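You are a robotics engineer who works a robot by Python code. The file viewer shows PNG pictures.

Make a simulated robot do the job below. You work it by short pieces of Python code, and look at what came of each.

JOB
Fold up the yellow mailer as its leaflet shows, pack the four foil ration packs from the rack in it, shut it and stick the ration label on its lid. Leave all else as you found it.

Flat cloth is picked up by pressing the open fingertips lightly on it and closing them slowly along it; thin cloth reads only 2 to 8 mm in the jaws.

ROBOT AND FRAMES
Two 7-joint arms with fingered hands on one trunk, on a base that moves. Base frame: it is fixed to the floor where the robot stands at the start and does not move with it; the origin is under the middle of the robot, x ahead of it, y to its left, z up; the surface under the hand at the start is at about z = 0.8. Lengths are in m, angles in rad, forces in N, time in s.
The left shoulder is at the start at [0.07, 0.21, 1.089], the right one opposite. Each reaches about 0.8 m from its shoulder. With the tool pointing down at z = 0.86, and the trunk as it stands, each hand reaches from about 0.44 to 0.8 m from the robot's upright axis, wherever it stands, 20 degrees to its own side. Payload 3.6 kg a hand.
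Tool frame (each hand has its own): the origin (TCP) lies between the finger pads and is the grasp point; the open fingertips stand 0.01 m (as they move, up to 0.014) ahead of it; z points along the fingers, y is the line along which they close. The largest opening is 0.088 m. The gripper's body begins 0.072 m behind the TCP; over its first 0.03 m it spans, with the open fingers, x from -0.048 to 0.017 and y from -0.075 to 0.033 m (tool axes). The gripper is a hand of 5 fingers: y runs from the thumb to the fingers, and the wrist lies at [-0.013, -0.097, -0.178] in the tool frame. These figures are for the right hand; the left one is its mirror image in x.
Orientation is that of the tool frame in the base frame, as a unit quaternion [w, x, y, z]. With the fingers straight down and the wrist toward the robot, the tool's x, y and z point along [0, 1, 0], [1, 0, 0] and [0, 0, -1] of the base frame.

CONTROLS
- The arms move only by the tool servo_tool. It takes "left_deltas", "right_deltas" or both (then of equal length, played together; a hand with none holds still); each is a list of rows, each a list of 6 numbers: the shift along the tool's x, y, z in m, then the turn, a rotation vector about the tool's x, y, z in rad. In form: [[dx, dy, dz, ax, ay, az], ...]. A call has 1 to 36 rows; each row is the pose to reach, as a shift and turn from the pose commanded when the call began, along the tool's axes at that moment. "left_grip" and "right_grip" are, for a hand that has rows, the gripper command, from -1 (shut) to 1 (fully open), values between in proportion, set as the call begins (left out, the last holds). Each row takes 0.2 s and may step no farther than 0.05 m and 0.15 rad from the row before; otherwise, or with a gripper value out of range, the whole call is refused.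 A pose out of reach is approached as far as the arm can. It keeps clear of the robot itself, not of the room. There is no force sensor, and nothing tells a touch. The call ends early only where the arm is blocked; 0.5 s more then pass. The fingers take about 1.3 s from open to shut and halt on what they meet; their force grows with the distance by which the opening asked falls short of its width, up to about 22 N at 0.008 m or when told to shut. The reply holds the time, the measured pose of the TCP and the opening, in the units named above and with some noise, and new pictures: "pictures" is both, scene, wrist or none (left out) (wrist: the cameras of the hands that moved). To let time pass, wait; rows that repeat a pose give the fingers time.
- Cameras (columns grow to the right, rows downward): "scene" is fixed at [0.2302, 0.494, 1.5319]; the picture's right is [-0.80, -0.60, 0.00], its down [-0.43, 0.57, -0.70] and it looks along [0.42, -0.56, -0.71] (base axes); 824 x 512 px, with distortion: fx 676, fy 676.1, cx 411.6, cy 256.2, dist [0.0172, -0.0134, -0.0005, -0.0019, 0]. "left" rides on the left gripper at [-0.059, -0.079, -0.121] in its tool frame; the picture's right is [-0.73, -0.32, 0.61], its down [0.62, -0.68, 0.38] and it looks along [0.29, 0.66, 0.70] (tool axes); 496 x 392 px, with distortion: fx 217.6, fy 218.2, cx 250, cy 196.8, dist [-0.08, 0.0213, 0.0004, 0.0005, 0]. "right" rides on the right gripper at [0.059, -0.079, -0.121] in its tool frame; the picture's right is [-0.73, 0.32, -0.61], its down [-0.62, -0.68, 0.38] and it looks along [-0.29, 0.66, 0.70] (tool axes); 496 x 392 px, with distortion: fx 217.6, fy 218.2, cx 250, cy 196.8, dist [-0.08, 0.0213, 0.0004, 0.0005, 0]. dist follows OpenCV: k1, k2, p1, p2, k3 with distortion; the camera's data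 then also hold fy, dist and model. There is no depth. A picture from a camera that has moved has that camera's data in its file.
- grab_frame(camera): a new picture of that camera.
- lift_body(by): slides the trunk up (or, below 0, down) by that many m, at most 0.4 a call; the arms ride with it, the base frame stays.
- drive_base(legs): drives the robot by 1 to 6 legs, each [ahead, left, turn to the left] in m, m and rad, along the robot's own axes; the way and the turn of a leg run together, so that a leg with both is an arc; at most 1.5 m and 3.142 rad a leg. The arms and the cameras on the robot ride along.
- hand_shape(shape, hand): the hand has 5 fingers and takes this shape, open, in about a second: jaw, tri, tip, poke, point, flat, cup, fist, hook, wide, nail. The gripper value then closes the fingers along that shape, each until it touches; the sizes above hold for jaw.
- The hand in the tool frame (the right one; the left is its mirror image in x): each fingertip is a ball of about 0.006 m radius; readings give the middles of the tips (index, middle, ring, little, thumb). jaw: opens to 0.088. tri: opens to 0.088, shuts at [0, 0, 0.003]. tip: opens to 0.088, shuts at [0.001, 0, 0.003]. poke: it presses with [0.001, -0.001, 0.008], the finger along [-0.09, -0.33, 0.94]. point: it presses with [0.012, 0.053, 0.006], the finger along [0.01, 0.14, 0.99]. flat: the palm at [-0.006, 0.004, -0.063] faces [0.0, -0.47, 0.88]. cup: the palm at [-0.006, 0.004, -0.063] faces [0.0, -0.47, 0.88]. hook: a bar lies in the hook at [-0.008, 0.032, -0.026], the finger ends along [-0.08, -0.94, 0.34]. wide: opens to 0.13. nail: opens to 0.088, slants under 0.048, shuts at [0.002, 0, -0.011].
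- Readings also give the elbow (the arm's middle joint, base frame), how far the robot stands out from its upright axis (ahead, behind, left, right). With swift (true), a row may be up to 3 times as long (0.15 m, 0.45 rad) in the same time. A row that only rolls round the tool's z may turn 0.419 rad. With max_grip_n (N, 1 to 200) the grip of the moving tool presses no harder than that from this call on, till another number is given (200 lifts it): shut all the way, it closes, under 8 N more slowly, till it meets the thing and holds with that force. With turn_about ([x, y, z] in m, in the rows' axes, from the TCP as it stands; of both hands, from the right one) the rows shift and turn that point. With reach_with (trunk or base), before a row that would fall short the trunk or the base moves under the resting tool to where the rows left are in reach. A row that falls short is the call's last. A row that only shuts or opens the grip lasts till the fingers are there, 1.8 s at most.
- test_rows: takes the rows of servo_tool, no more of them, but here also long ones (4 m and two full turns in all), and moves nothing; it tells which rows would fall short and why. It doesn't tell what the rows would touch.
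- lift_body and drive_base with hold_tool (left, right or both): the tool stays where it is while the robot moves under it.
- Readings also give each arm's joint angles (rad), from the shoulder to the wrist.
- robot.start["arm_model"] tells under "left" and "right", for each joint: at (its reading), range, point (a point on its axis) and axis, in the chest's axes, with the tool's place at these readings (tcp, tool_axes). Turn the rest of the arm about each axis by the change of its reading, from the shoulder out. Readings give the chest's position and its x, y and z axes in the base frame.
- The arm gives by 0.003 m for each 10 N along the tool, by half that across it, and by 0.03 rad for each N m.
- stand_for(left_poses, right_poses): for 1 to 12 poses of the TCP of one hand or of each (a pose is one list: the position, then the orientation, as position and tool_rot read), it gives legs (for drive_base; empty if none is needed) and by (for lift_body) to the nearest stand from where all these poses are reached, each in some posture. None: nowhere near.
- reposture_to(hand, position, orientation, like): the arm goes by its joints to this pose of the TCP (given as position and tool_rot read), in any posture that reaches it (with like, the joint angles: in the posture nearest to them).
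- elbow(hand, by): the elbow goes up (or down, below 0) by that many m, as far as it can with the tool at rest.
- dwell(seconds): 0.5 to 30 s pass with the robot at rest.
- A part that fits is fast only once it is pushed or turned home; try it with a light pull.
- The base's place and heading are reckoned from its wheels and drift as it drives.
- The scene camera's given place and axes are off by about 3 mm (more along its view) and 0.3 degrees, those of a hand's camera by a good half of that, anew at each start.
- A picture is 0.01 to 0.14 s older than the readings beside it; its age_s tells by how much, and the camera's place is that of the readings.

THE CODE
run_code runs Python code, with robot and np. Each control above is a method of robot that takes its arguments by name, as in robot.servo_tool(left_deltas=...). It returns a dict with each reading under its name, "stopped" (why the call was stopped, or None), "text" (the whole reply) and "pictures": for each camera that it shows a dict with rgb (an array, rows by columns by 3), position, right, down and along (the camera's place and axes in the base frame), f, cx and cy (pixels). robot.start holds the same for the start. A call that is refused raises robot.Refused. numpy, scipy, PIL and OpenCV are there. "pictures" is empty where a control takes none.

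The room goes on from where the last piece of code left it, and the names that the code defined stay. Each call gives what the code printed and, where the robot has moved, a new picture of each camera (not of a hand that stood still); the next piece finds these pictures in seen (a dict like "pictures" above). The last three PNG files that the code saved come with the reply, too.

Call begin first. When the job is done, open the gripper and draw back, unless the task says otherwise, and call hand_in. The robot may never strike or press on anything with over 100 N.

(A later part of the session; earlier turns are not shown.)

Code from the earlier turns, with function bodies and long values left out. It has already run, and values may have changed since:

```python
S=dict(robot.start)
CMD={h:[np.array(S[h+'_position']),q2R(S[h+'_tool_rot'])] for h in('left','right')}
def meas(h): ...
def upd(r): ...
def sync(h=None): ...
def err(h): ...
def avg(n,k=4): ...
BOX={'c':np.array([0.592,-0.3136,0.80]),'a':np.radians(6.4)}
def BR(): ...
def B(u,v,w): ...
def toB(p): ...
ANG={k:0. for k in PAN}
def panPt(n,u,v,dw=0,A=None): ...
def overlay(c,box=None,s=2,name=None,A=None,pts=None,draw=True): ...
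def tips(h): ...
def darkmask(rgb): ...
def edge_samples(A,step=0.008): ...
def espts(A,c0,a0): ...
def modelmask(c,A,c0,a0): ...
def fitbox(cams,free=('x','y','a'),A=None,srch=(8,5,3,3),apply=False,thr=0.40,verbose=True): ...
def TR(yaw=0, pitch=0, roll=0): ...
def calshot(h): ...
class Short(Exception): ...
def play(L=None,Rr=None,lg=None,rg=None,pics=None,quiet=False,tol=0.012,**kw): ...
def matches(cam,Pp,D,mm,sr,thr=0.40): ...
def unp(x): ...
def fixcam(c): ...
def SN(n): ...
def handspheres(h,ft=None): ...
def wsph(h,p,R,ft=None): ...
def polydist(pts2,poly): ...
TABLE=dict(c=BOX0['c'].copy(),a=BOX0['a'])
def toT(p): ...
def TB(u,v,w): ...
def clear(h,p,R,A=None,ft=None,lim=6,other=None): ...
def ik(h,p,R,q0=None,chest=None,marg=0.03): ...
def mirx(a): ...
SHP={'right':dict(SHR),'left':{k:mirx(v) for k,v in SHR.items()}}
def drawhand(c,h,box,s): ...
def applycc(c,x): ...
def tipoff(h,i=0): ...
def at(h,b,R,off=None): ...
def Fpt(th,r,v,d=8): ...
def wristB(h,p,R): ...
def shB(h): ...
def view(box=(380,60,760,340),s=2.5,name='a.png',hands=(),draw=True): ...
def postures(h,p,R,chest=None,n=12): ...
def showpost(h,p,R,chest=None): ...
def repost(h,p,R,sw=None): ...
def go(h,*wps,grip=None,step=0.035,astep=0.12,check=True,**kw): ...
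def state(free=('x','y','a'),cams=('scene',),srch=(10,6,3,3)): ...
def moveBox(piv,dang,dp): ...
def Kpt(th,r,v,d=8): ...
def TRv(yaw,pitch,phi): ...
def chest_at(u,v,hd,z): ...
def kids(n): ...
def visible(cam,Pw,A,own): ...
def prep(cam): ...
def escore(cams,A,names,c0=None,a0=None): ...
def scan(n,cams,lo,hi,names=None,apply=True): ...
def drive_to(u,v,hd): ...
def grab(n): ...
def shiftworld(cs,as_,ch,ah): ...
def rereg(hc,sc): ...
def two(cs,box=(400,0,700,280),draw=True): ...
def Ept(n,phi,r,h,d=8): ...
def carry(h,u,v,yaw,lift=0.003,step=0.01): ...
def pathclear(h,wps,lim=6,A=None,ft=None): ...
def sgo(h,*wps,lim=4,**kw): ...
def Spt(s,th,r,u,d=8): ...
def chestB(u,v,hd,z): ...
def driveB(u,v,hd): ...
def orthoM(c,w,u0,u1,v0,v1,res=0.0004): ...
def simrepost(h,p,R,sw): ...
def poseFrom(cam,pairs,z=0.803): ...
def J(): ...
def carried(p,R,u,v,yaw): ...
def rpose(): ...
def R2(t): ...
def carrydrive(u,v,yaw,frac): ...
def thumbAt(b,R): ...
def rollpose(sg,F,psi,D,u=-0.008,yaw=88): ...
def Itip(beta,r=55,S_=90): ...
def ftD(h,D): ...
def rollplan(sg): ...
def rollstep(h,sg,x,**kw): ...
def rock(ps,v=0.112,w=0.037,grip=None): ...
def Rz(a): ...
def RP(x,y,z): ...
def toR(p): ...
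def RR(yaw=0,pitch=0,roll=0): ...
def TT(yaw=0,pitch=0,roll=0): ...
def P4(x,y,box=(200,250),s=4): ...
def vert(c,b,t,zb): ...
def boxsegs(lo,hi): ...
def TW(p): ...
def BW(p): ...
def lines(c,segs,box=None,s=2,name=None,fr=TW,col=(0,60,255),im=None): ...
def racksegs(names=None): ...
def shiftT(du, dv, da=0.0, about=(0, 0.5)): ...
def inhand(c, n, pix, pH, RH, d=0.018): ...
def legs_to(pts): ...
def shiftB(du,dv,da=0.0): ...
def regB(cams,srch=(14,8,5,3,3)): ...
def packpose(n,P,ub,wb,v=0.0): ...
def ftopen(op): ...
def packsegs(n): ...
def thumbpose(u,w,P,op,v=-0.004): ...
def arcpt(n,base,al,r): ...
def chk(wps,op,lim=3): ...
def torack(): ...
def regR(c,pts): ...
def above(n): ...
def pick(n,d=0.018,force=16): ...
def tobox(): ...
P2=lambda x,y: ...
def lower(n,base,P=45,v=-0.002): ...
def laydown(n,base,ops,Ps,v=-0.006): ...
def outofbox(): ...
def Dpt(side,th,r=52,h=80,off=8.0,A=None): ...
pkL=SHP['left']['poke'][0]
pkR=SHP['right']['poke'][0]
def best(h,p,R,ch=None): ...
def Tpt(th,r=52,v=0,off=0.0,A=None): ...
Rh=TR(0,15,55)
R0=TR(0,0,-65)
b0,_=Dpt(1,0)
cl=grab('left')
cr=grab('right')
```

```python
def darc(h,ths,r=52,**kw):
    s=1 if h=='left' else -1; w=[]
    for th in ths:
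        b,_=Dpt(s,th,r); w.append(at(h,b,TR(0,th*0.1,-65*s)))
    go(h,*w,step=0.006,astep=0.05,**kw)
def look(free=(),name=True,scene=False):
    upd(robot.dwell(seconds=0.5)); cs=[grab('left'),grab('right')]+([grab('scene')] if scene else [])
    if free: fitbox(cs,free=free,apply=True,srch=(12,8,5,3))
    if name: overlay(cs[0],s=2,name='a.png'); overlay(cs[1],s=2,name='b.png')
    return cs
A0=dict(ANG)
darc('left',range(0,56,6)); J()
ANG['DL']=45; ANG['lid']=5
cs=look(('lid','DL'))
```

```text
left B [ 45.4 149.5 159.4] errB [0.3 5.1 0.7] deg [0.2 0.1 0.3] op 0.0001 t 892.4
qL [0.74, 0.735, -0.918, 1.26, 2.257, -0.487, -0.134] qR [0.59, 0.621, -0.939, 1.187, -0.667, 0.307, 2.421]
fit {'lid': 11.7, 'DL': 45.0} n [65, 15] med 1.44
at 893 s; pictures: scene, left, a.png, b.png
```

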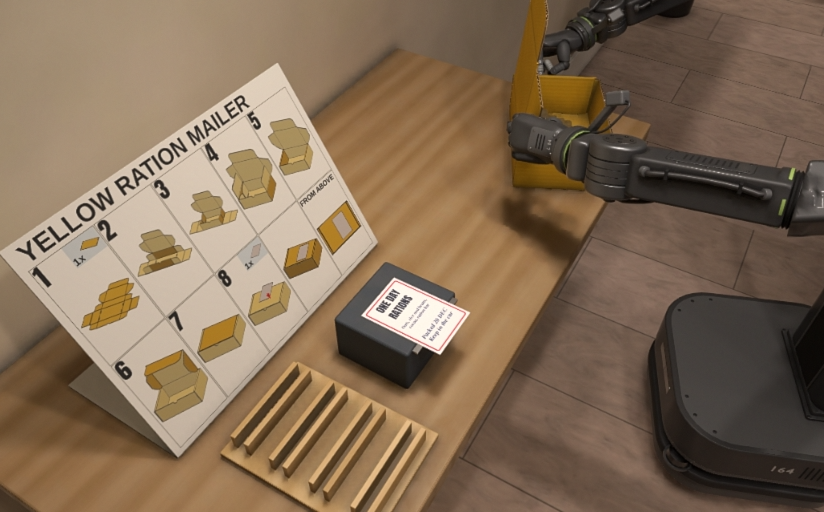

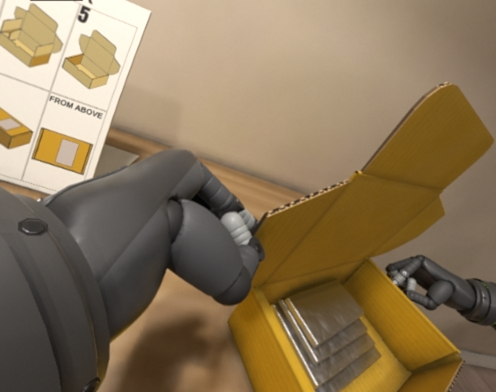

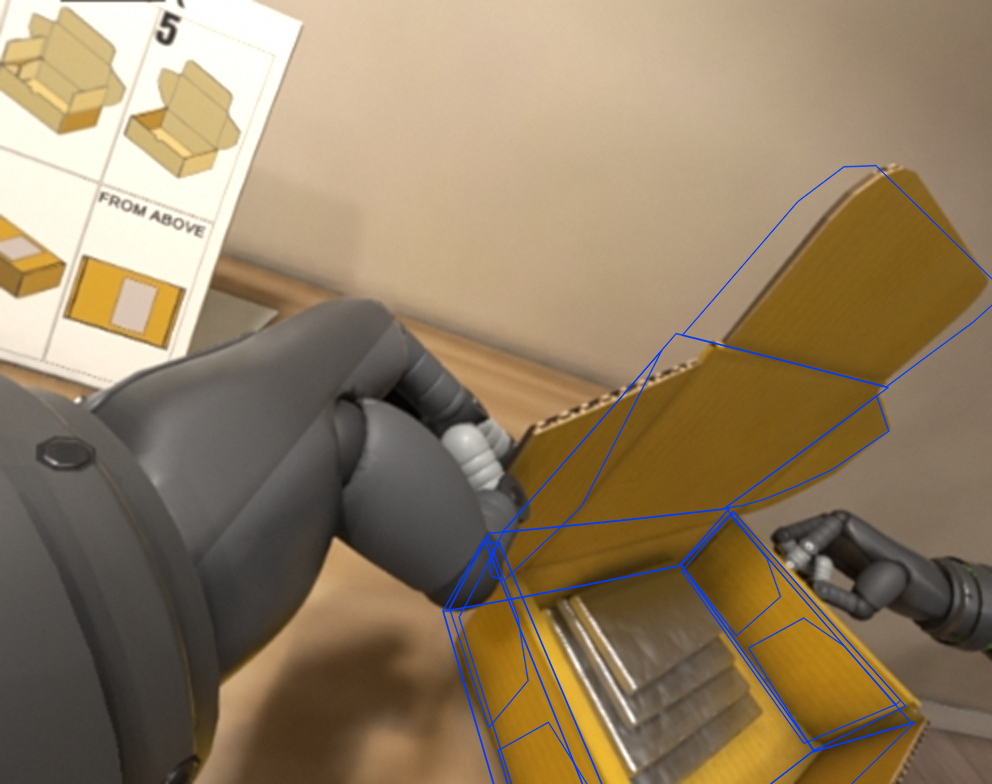

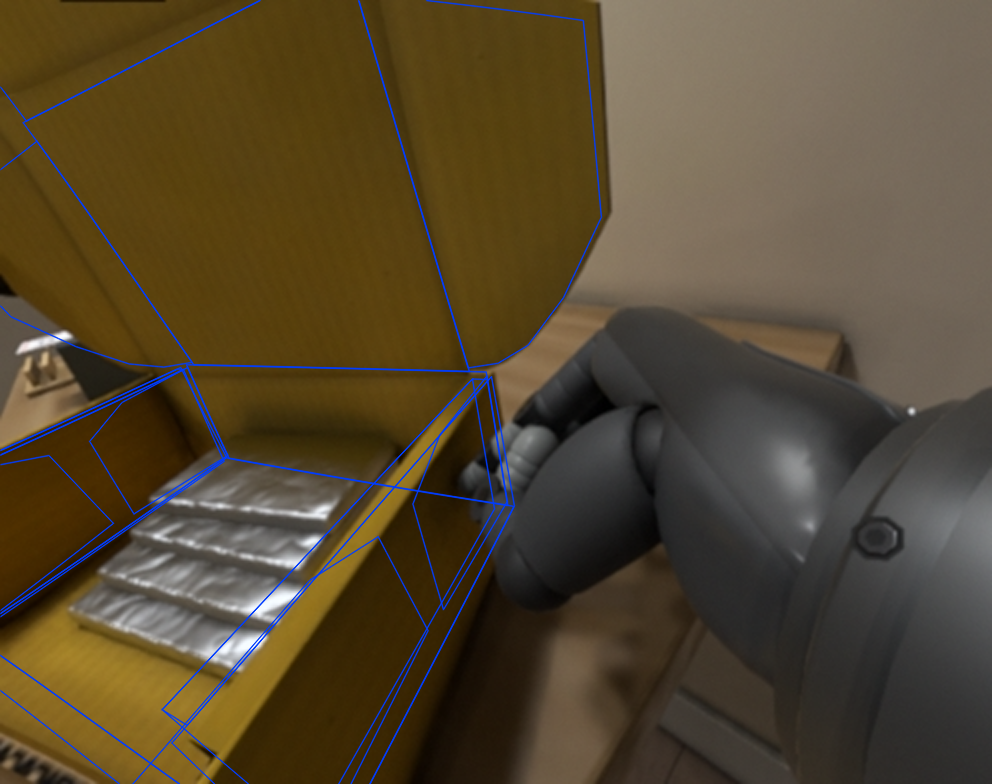

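```python
cs=[avg('left',2),avg('right',2),avg('scene',2)]
ANG.update(DL=10,lid=10); c_old=BOX['c'].copy(); a_old=BOX['a']
BOX['a']+=np.radians(7); BOX['c']=B(-0.014,0,0)
fitbox(cs,free=('x','y','a','lid','DL'),apply=True,srch=(16,12,8,5,3,3))
print((BOX['c']-c_old)*1e3,np.degrees(BOX['a']-a_old),toT(BOX['c']),np.degrees(BOX['a']-TABLE['a']))
print(toT(B(-0.076,0.118,0)))
overlay(cs[0],s=2,name='a.png'); overlay(cs[1],s=2,name='b.png'); overlay(cs[2],box=(450,0,700,230),s=3,name='s.png');
```

```text
fit {'x': 6.0, 'y': -3.6, 'a': -2.4, 'lid': 9.1, 'DL': 9.0} n [101, 16, 126] med 0.61
[ -5.5353 -11.5277   0.    ] 4.566911836563759 [ 0.0103 -0.136   0.    ] 25.67794380380516
[-0.1093 -0.0626  0.    ]
at 893 s; pictures: a.png, b.png, s.png
```

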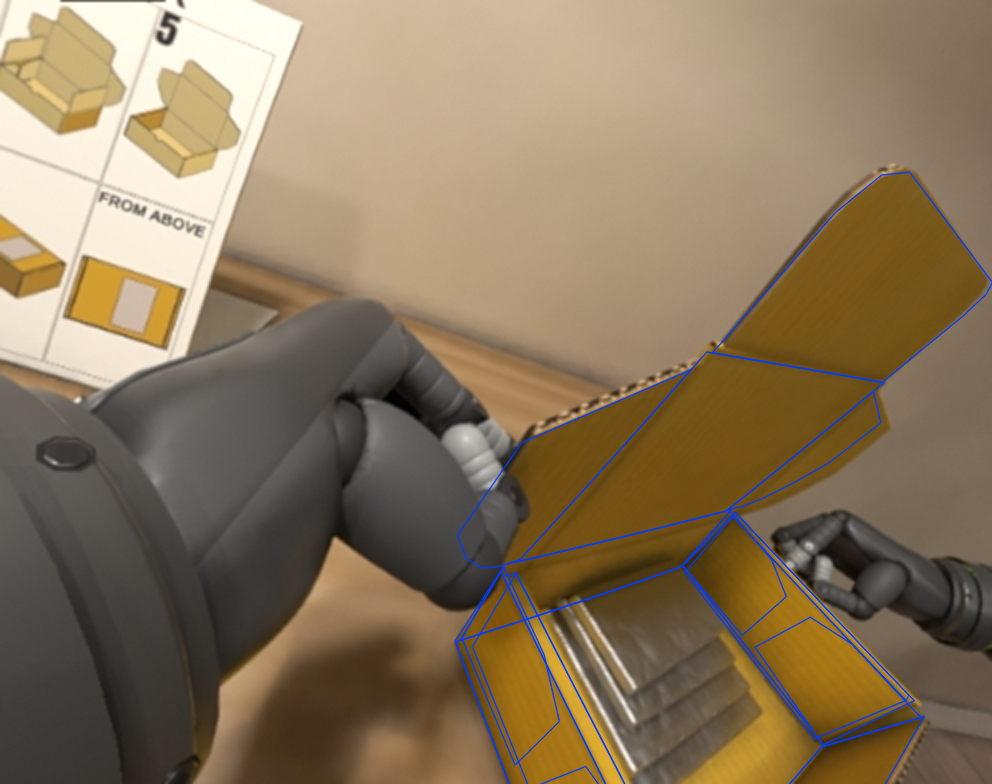

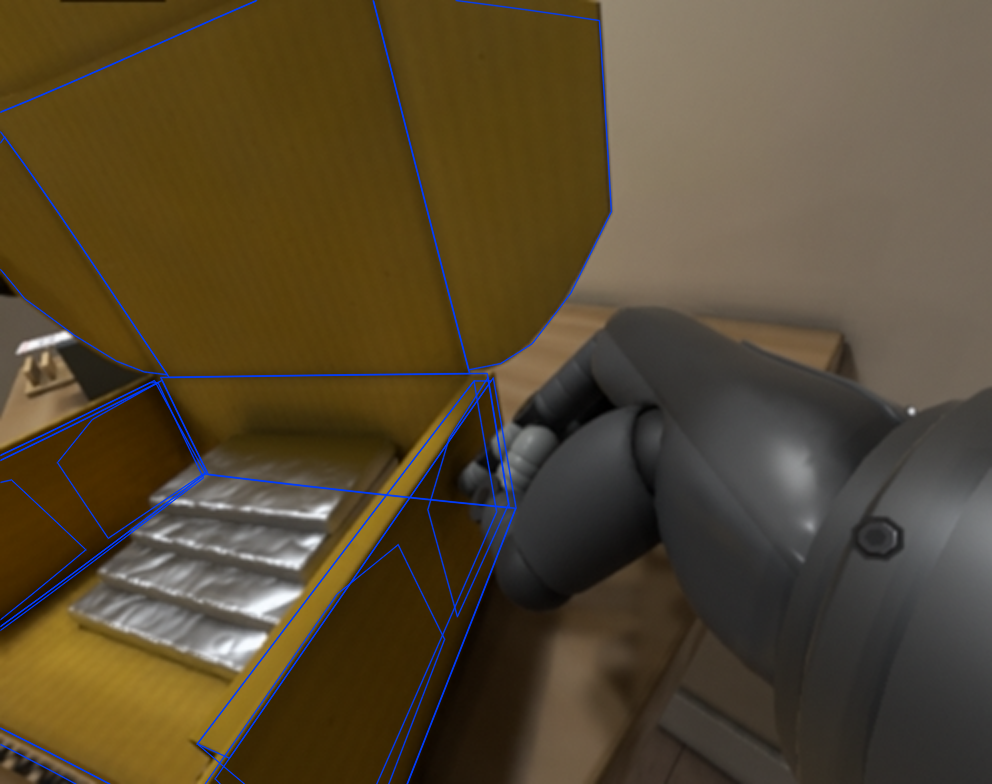

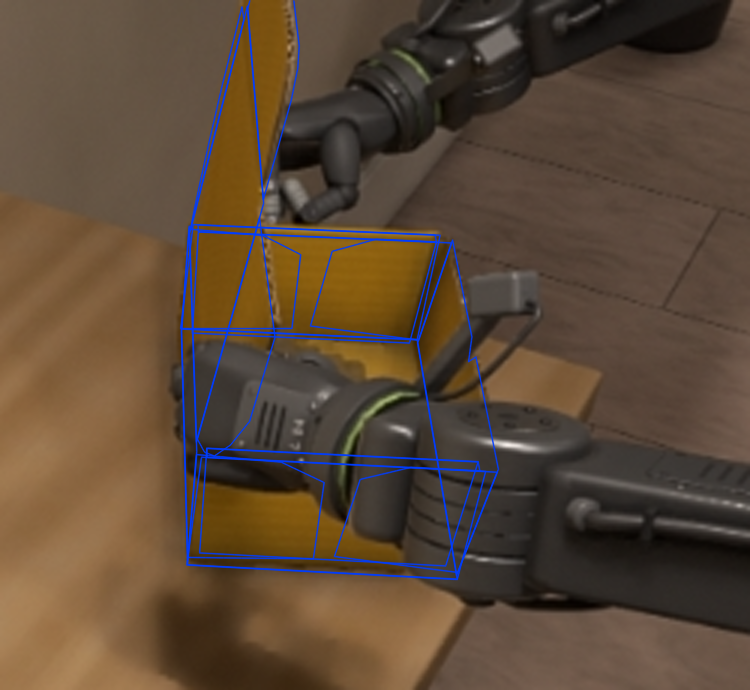

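```python
p,R=CMD['left']; go('left',(p+BR()@np.array([0.03,0.008,0]),R),step=0.008)
p,R=CMD['right']; go('right',(p+BR()@np.array([0,-0.02,0.0]),R),quiet=True)
ANG.update(DL=0,lid=-1); cs=look(('x','y','a','lid','DL'),name=False,scene=True)
Rp=TR(0,27,15)
sgo('right',at('right',(0,-150,125),TR(0,20,45)),at('right',(10,-40,125),Rp),at('right',(24,-25,54),Rp),lim=3); J()
cs=look(('x','y','a','lid','DL'),scene=True)
print(S['right_fingertips'][0])
```

```text
left B [ 97.5 153.8 159. ] errB [ 0.2 -1.4  0.3] deg [-0.   0.4 -0.1] op 0.0001 t 894.3
fit {'x': 3.2, 'y': 4.2, 'a': -1.4, 'lid': 3.6, 'DL': -0.8} n [107, 33, 177] med 0.52
right B [ 21.6 -28.8  54.3] errB [-1.  -1.1 -1.9] deg [-0.2  0.1 -0.1] op 0.0 t 898.3
qL [0.801, 0.637, -0.881, 1.059, 2.262, -0.599, -0.201] qR [1.22, 0.421, -2.018, 1.499, -0.255, -0.855, 2.246]
fit {'x': -0.3, 'y': 0.4, 'a': -0.5, 'lid': 3.6, 'DL': -0.5} n [92, 22, 136] med 0.79
[0.0019, 0.0002, 0.0032]
at 899 s; pictures: scene, right, left, a.png, b.png
```

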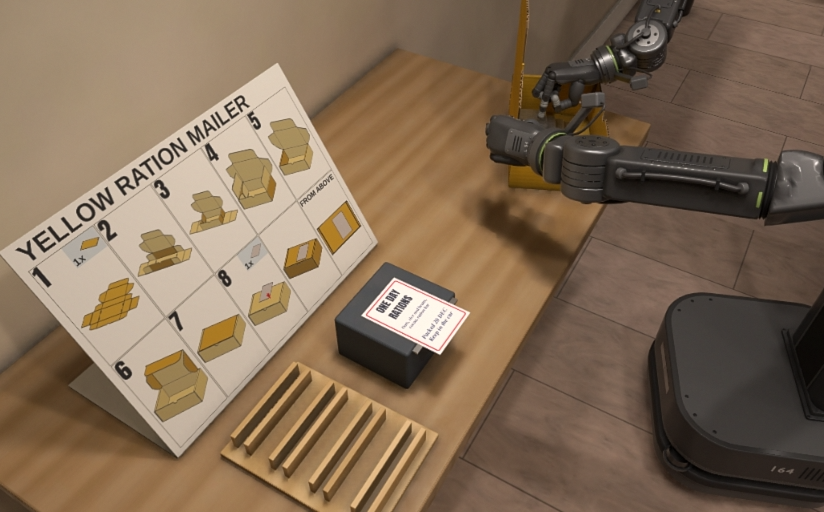

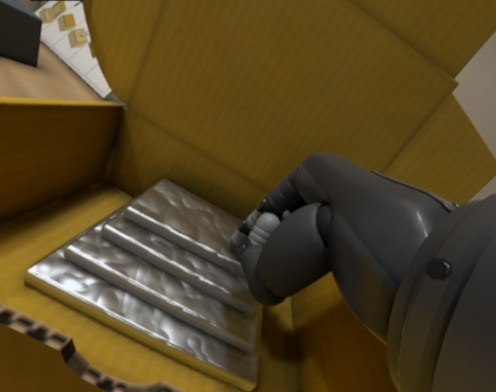

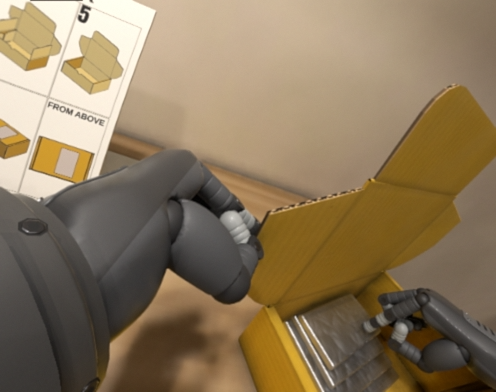

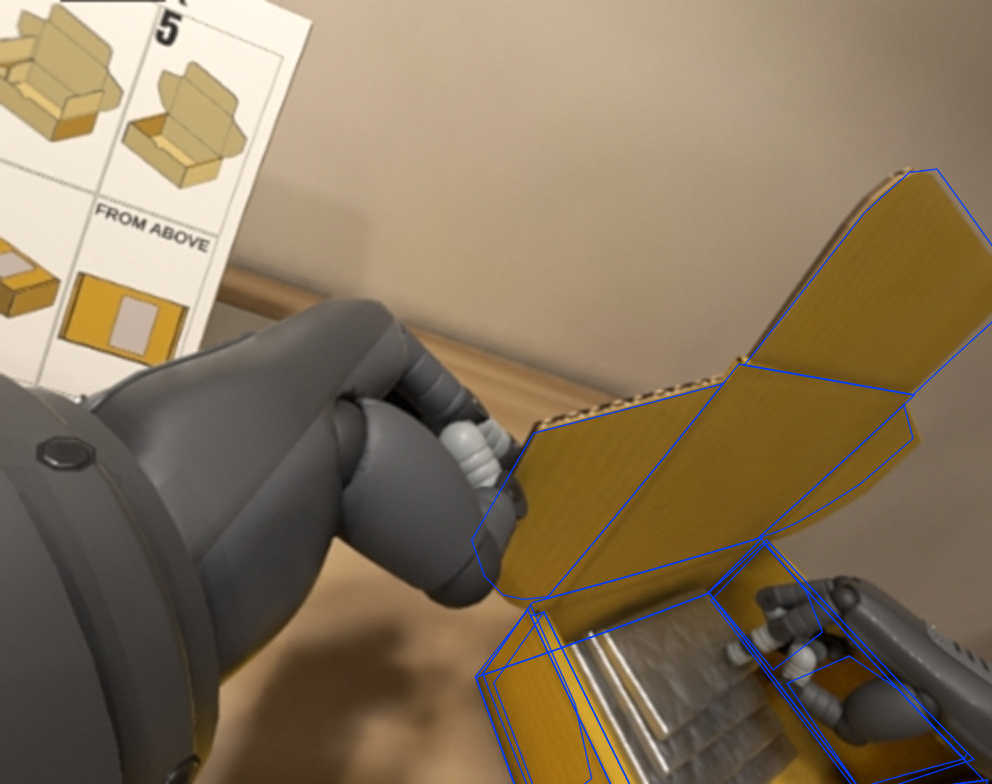

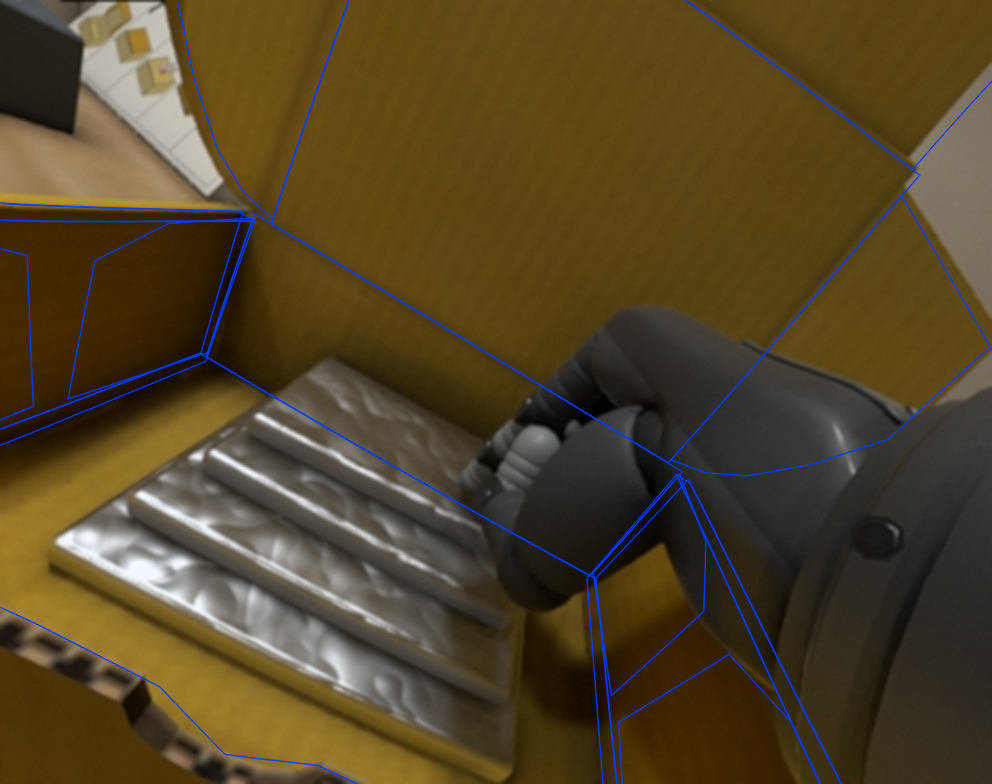

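```python
o_=tipoff('right')
def tipB(h,i=0):
    p,R=meas(h); return toB(p+R@tipoff(h,i))*1e3
for w in(46,43,40,37):
    go('right',at('right',(26,-25,w),Rp,o_),step=0.004,quiet=True); print(w,tipB('right').round(1),(err('right')[0]*1e3).round(1),S['right_fingertips'][0])
```

```text
46 [ 25.4 -26.3  46.8] [ 0.2 -1.4  0.8] [0.0019, 0.0002, 0.0032]
43 [ 26.3 -26.   46.4] [ 0.1 -1.6  3.5] [0.0022, 0.0011, 0.0038]
40 [ 24.3 -25.4  46. ] [-0.5 -0.3  4.5] [0.002, -0.0001, 0.0013]
37 [ 25.1 -24.8  46.6] [-1.9 -2.1  8.7] [0.0029, 0.0023, 0.0035]
at 902 s; pictures: scene, right
```

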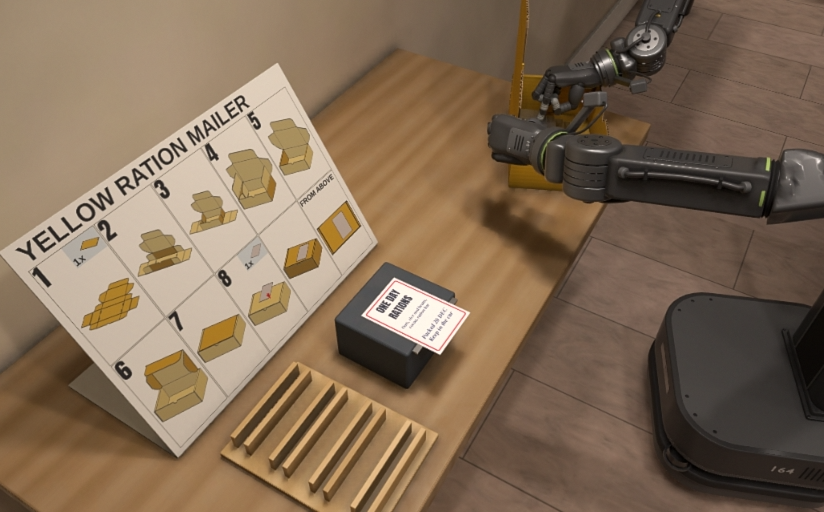

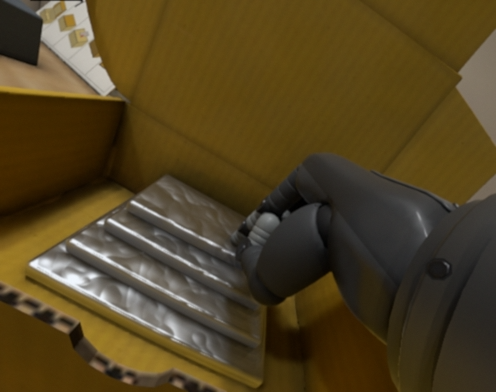

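```python
go('right',at('right',(26,-25,39.5),Rp,o_),quiet=True)
def dpath(h,rows,r=50,hh=62,pit=None,**kw):
    s=1 if h=='left' else -1; w=[]
    for th,ph in rows:
        b,AA=Dpt(s,th,r,hh,A=dict(ANG,lid=ph)); q=at(h,b,TR(0,th*0.1 if pit is None else pit,-65*s)); w.append(q)
        o={k:v for k,v in clear(h,*q,A=AA,lim=3).items() if not(k[:2] in('DL','DR') and k[3:] in('tip0','f0'))}
        if o: print(th,o)
    go(h,*w,step=0.006,astep=0.05,**kw)
dpath('left',[(-4,3.6),(0,3.6),(8,7),(16,11),(24,15),(32,18),(40,20),(48,19)]); J()
ANG.update(DL=45,lid=19); cs=look(('lid','DL'),scene=True)
```

```text
left B [ 28.9 146.6 126.5] errB [-1.4  0.3  0.1] deg [-0.1 -0.1 -0.1] op 0.0001 t 906.3
qL [0.609, 0.749, -0.883, 1.344, 2.257, -0.389, -0.175] qR [1.203, 0.401, -2.023, 1.456, -0.281, -0.843, 2.276]
fit {'lid': 17.5, 'DL': 75.4} n [86, 13, 130] med 0.92
at 907 s; pictures: scene, left, a.png, b.png
```

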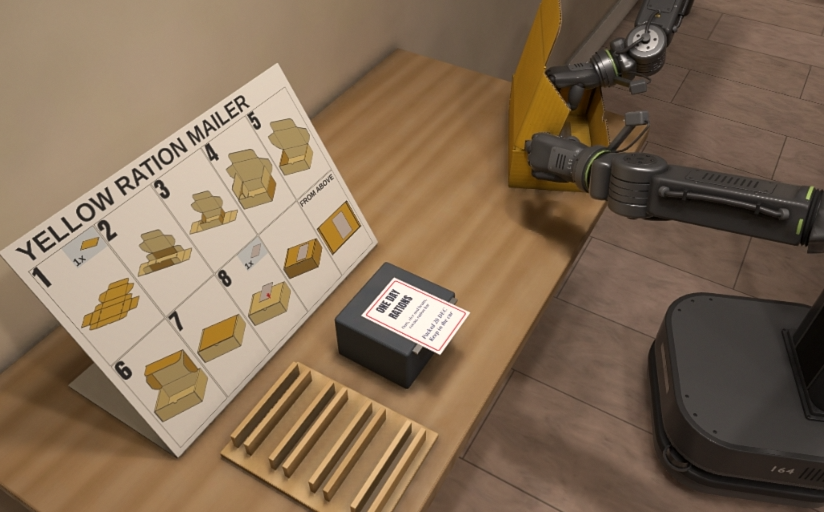

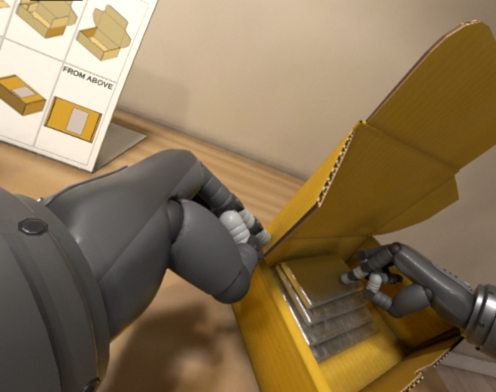

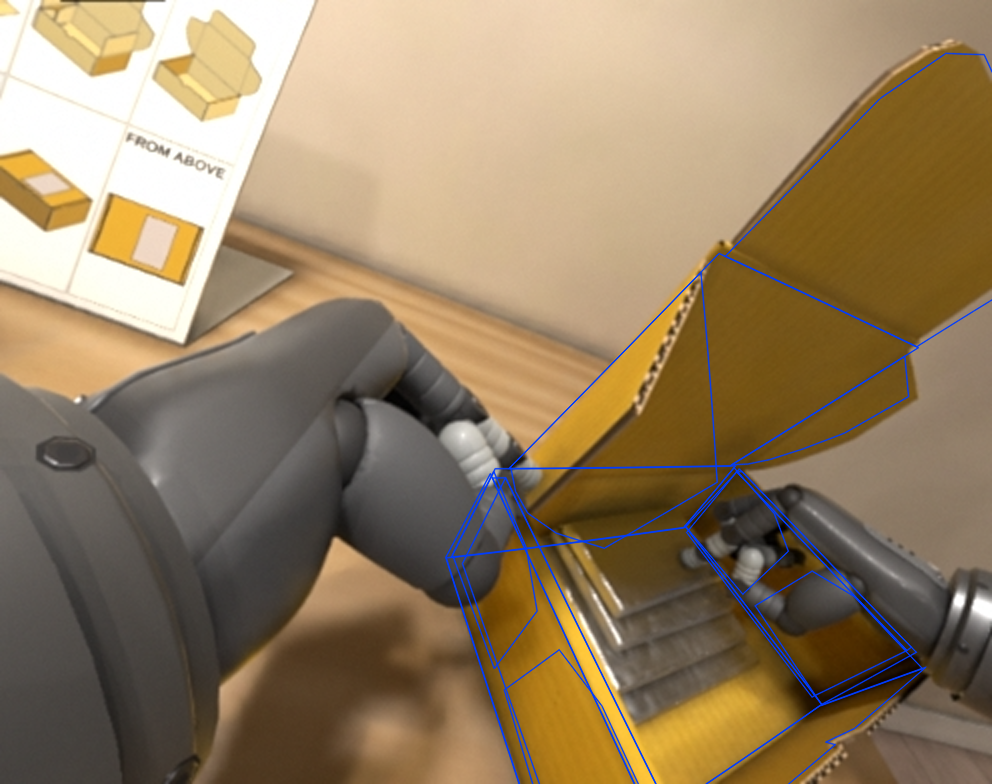

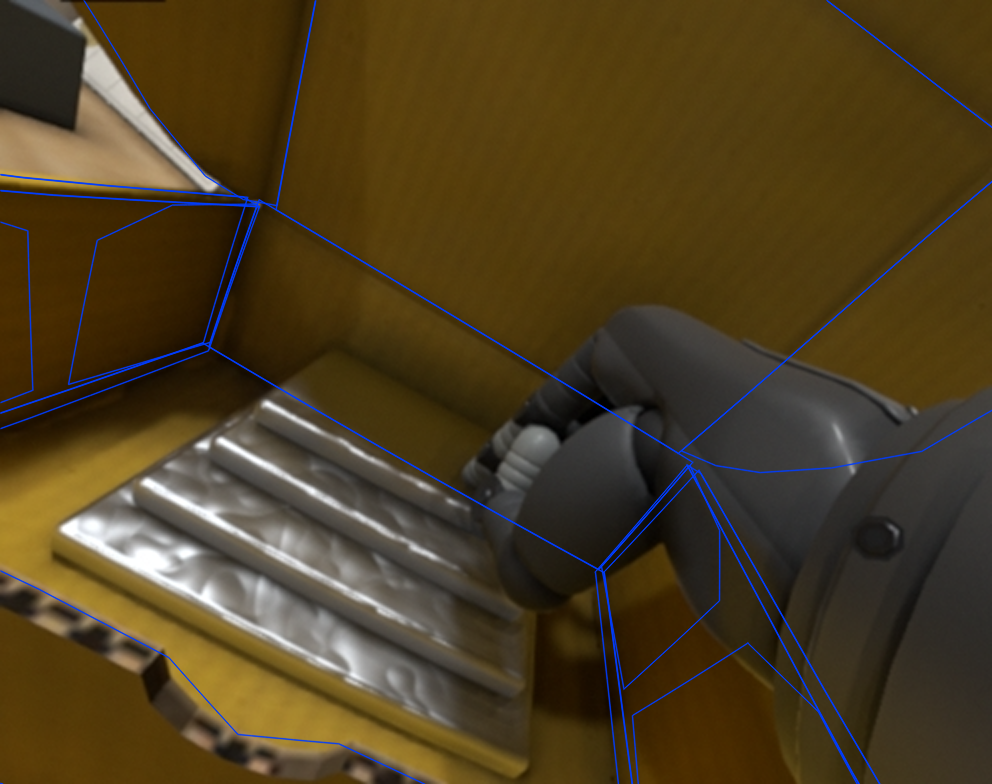

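```python
scan('DL',cs[:2],20,90)
dpath('left',[(56,16),(64,14),(72,12),(80,10),(88,8),(96,6)]); J()
ANG.update(DL=96,lid=6); cs=look(('lid',),name=False,scene=True); scan('DL',cs,60,130); overlay(cs[0],s=2,name='a.png'); overlay(cs[1],s=2,name='b.png');
```

```text
scan DL [(np.float64(50.0), 3.18), (np.float64(67.0), 2.51), (np.float64(87.0), 2.26)]
left B [ 20.4 109.8 133.2] errB [-2.3  0.1 -1.5] deg [ 0.1 -0.   0.2] op 0.0001 t 909.8
qL [0.6, 0.728, -0.923, 1.442, 2.231, -0.253, -0.202] qR [1.206, 0.403, -2.023, 1.459, -0.279, -0.843, 2.274]
fit {'lid': 6.3} n [92, 20, 156] med 0.84
scan DL [(np.float64(102.0), 4.36), (np.float64(117.0), 3.77), (np.float64(60.0), 3.13)]
at 910 s; pictures: scene, left, a.png, b.png
```

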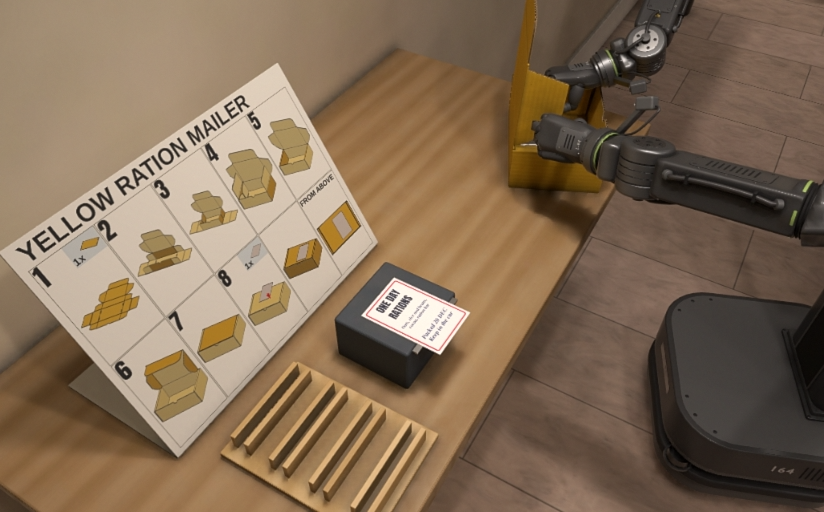

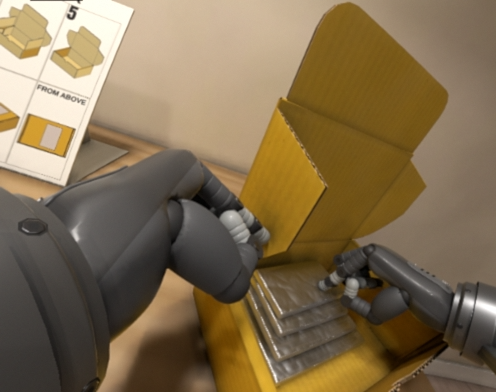

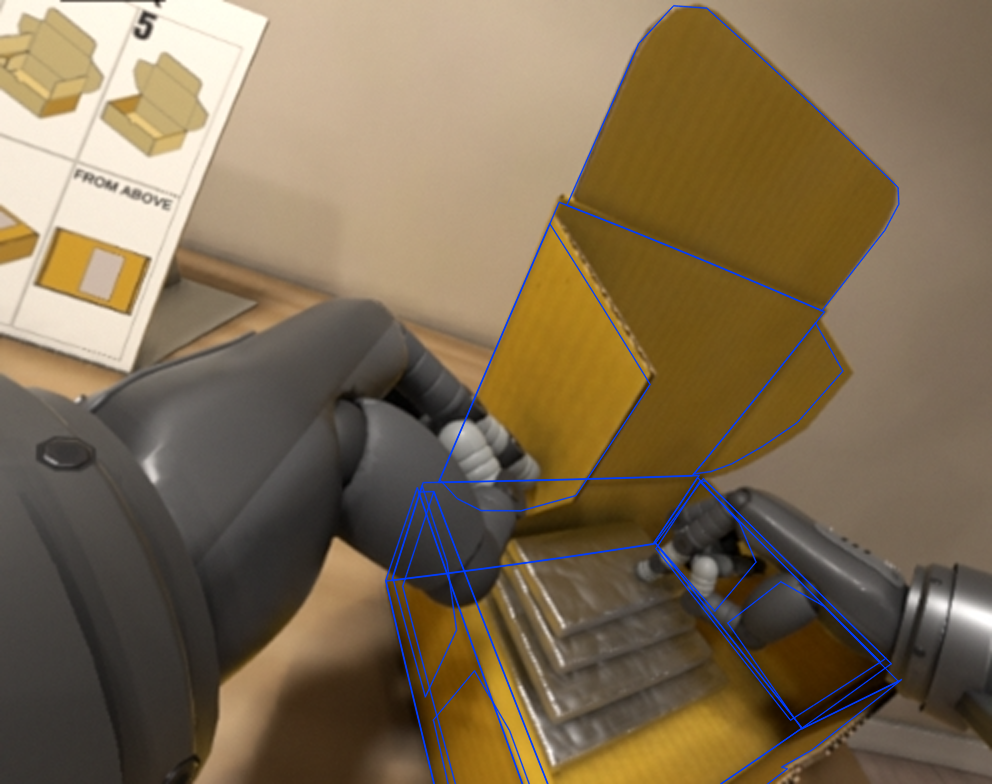

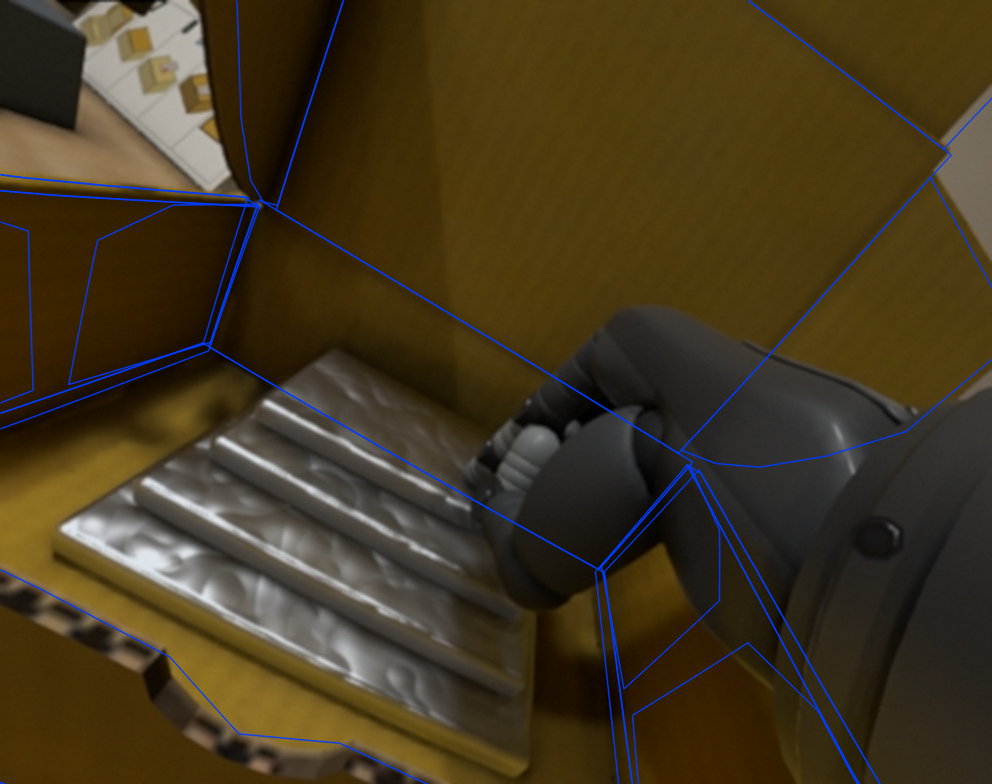

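```python
dpath('left',[(104,5),(112,4),(120,3)])
ANG.update(DL=120,lid=3); cs=look(('lid',),name=False,scene=True); scan('DL',cs,100,145); overlay(cs[0],s=2,name='s.png')
dpath('left',[(110,3),(100,3),(90,3),(80,3),(70,3)],quiet=True)
sgo('left',at('left',(-30,150,150),TR(0,10,-60)),lim=-20)
ANG.update(DL=82); cs=look(('lid',),name=False,scene=True); scan('DL',cs,60,110); overlay(cs[0],s=2,name='a.png'); overlay(cs[1],s=2,name='b.png');
```

```text
left B [ 23.7  90.5 137.1] errB [-3.6  0.1  0. ] deg [0.1 0.3 0.3] op 0.0001 t 911.9
fit {'lid': 3.5} n [79, 19, 160] med 0.79
scan DL [(np.float64(119.0), 4.36), (np.float64(131.0), 4.22)]
left B [-34.7 153.7 148.6] errB [-2.3  0.1 -1.3] deg [-0.  -0.1  0.1] op 0.0001 t 916.5
fit {'lid': 2.5} n [103, 23, 158] med 0.93
scan DL [(np.float64(83.0), 6.8), (np.float64(60.0), 5.5)]
at 917 s; pictures: scene, left, s.png, a.png, b.png
```

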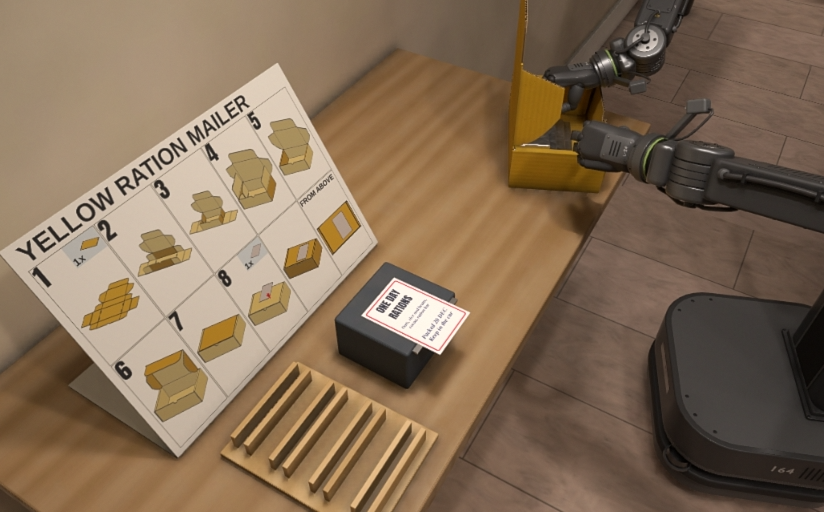

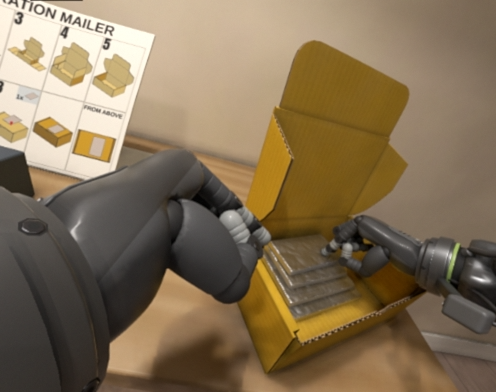

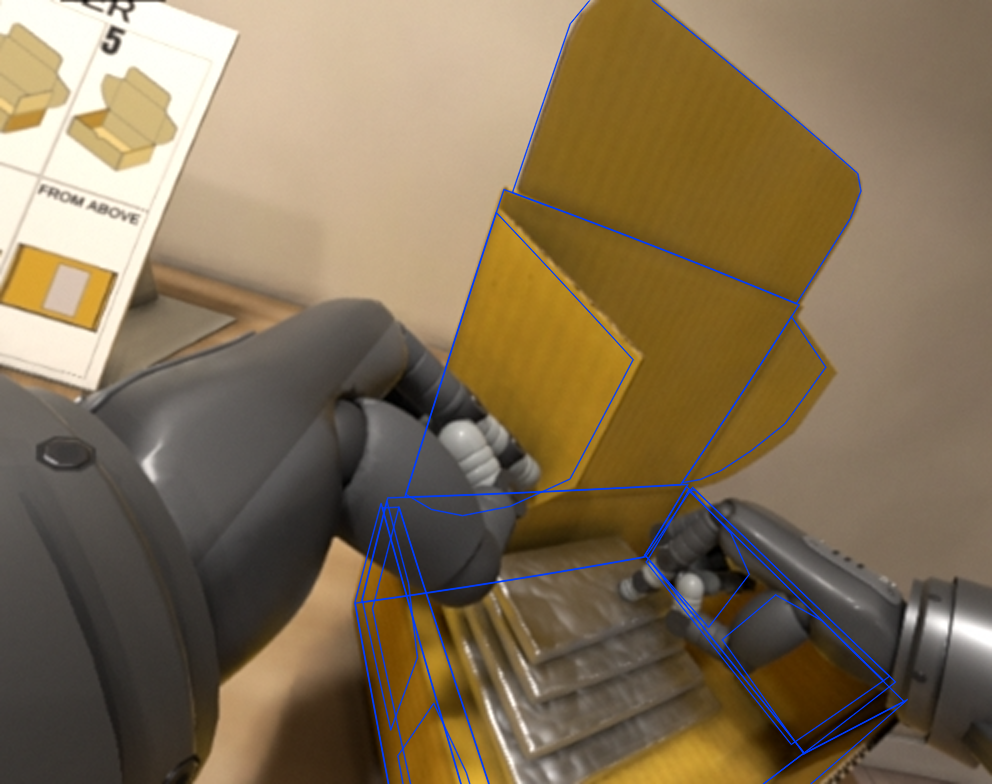

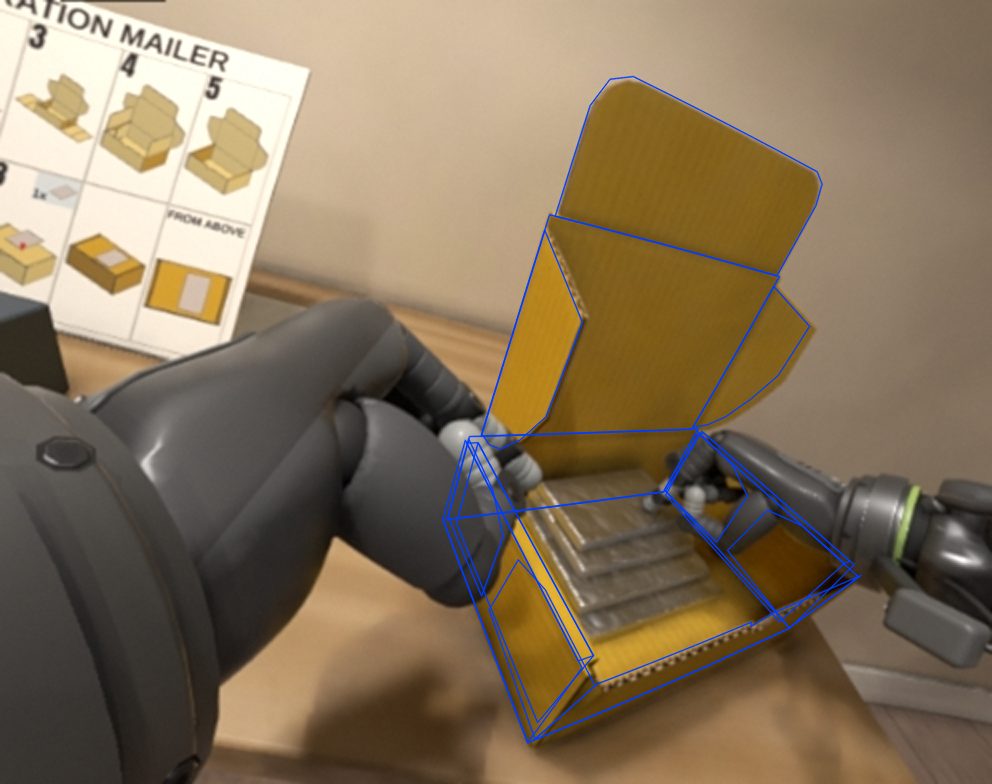

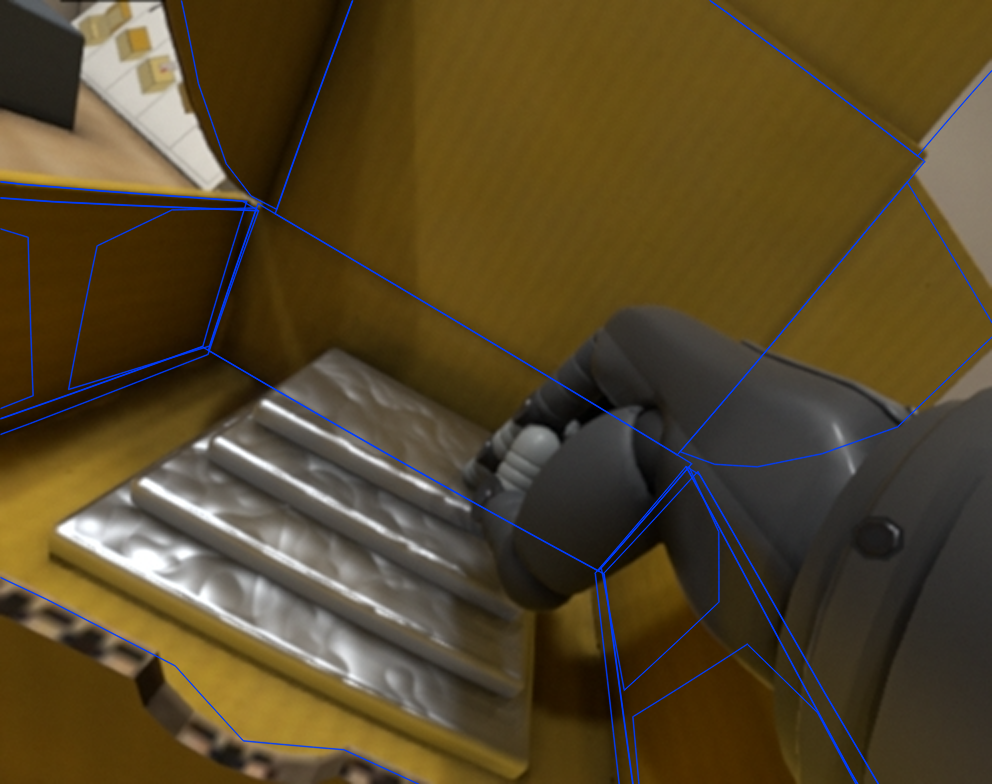

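```python
b,_=Dpt(1,70,50,62); sgo('left',at('left',b+[-5,5,3],TR(0,7,-65)),lim=0,quiet=True)
dpath('left',[(78,2.5),(90,2.5),(100,2.5),(110,2.5),(120,2),(128,1)],r=49)
upd(robot.dwell(seconds=0.5))
dpath('left',[(118,2),(106,2),(94,2),(84,2),(74,2)],r=49,quiet=True)
sgo('left',at('left',(-40,135,165),TR(0,10,-50)),lim=-20)
ANG.update(DL=89); cs=look(('lid',),name=False,scene=True); scan('DL',cs,70,110); scan('DL',cs[:1],70,110,apply=False); scan('DL',cs[1:2],70,110,apply=False); overlay(cs[0],s=2,name='a.png'); overlay(cs[1],s=2,name='b.png');
```

```text
left B [ 31.4  83.7 137.9] errB [-1.6 -0.6 -1.5] deg [ 0.2 -0.1 -0.2] op 0.0001 t 921.1
left B [-41.  138.  163.4] errB [-1.2 -0.5 -2. ] deg [-0.  -0.4  0.2] op 0.0001 t 925.6
fit {'lid': 1.3} n [94, 22, 177] med 0.9
scan DL [(np.float64(91.0), 6.56), (np.float64(70.0), 5.41)]
scan DL [(np.float64(91.0), 2.81), (np.float64(70.0), 2.75), (np.float64(110.0), 1.73)]
scan DL [(np.float64(83.0), 1.23), (np.float64(110.0), 0.6)]
at 926 s; pictures: scene, left, a.png, b.png
```

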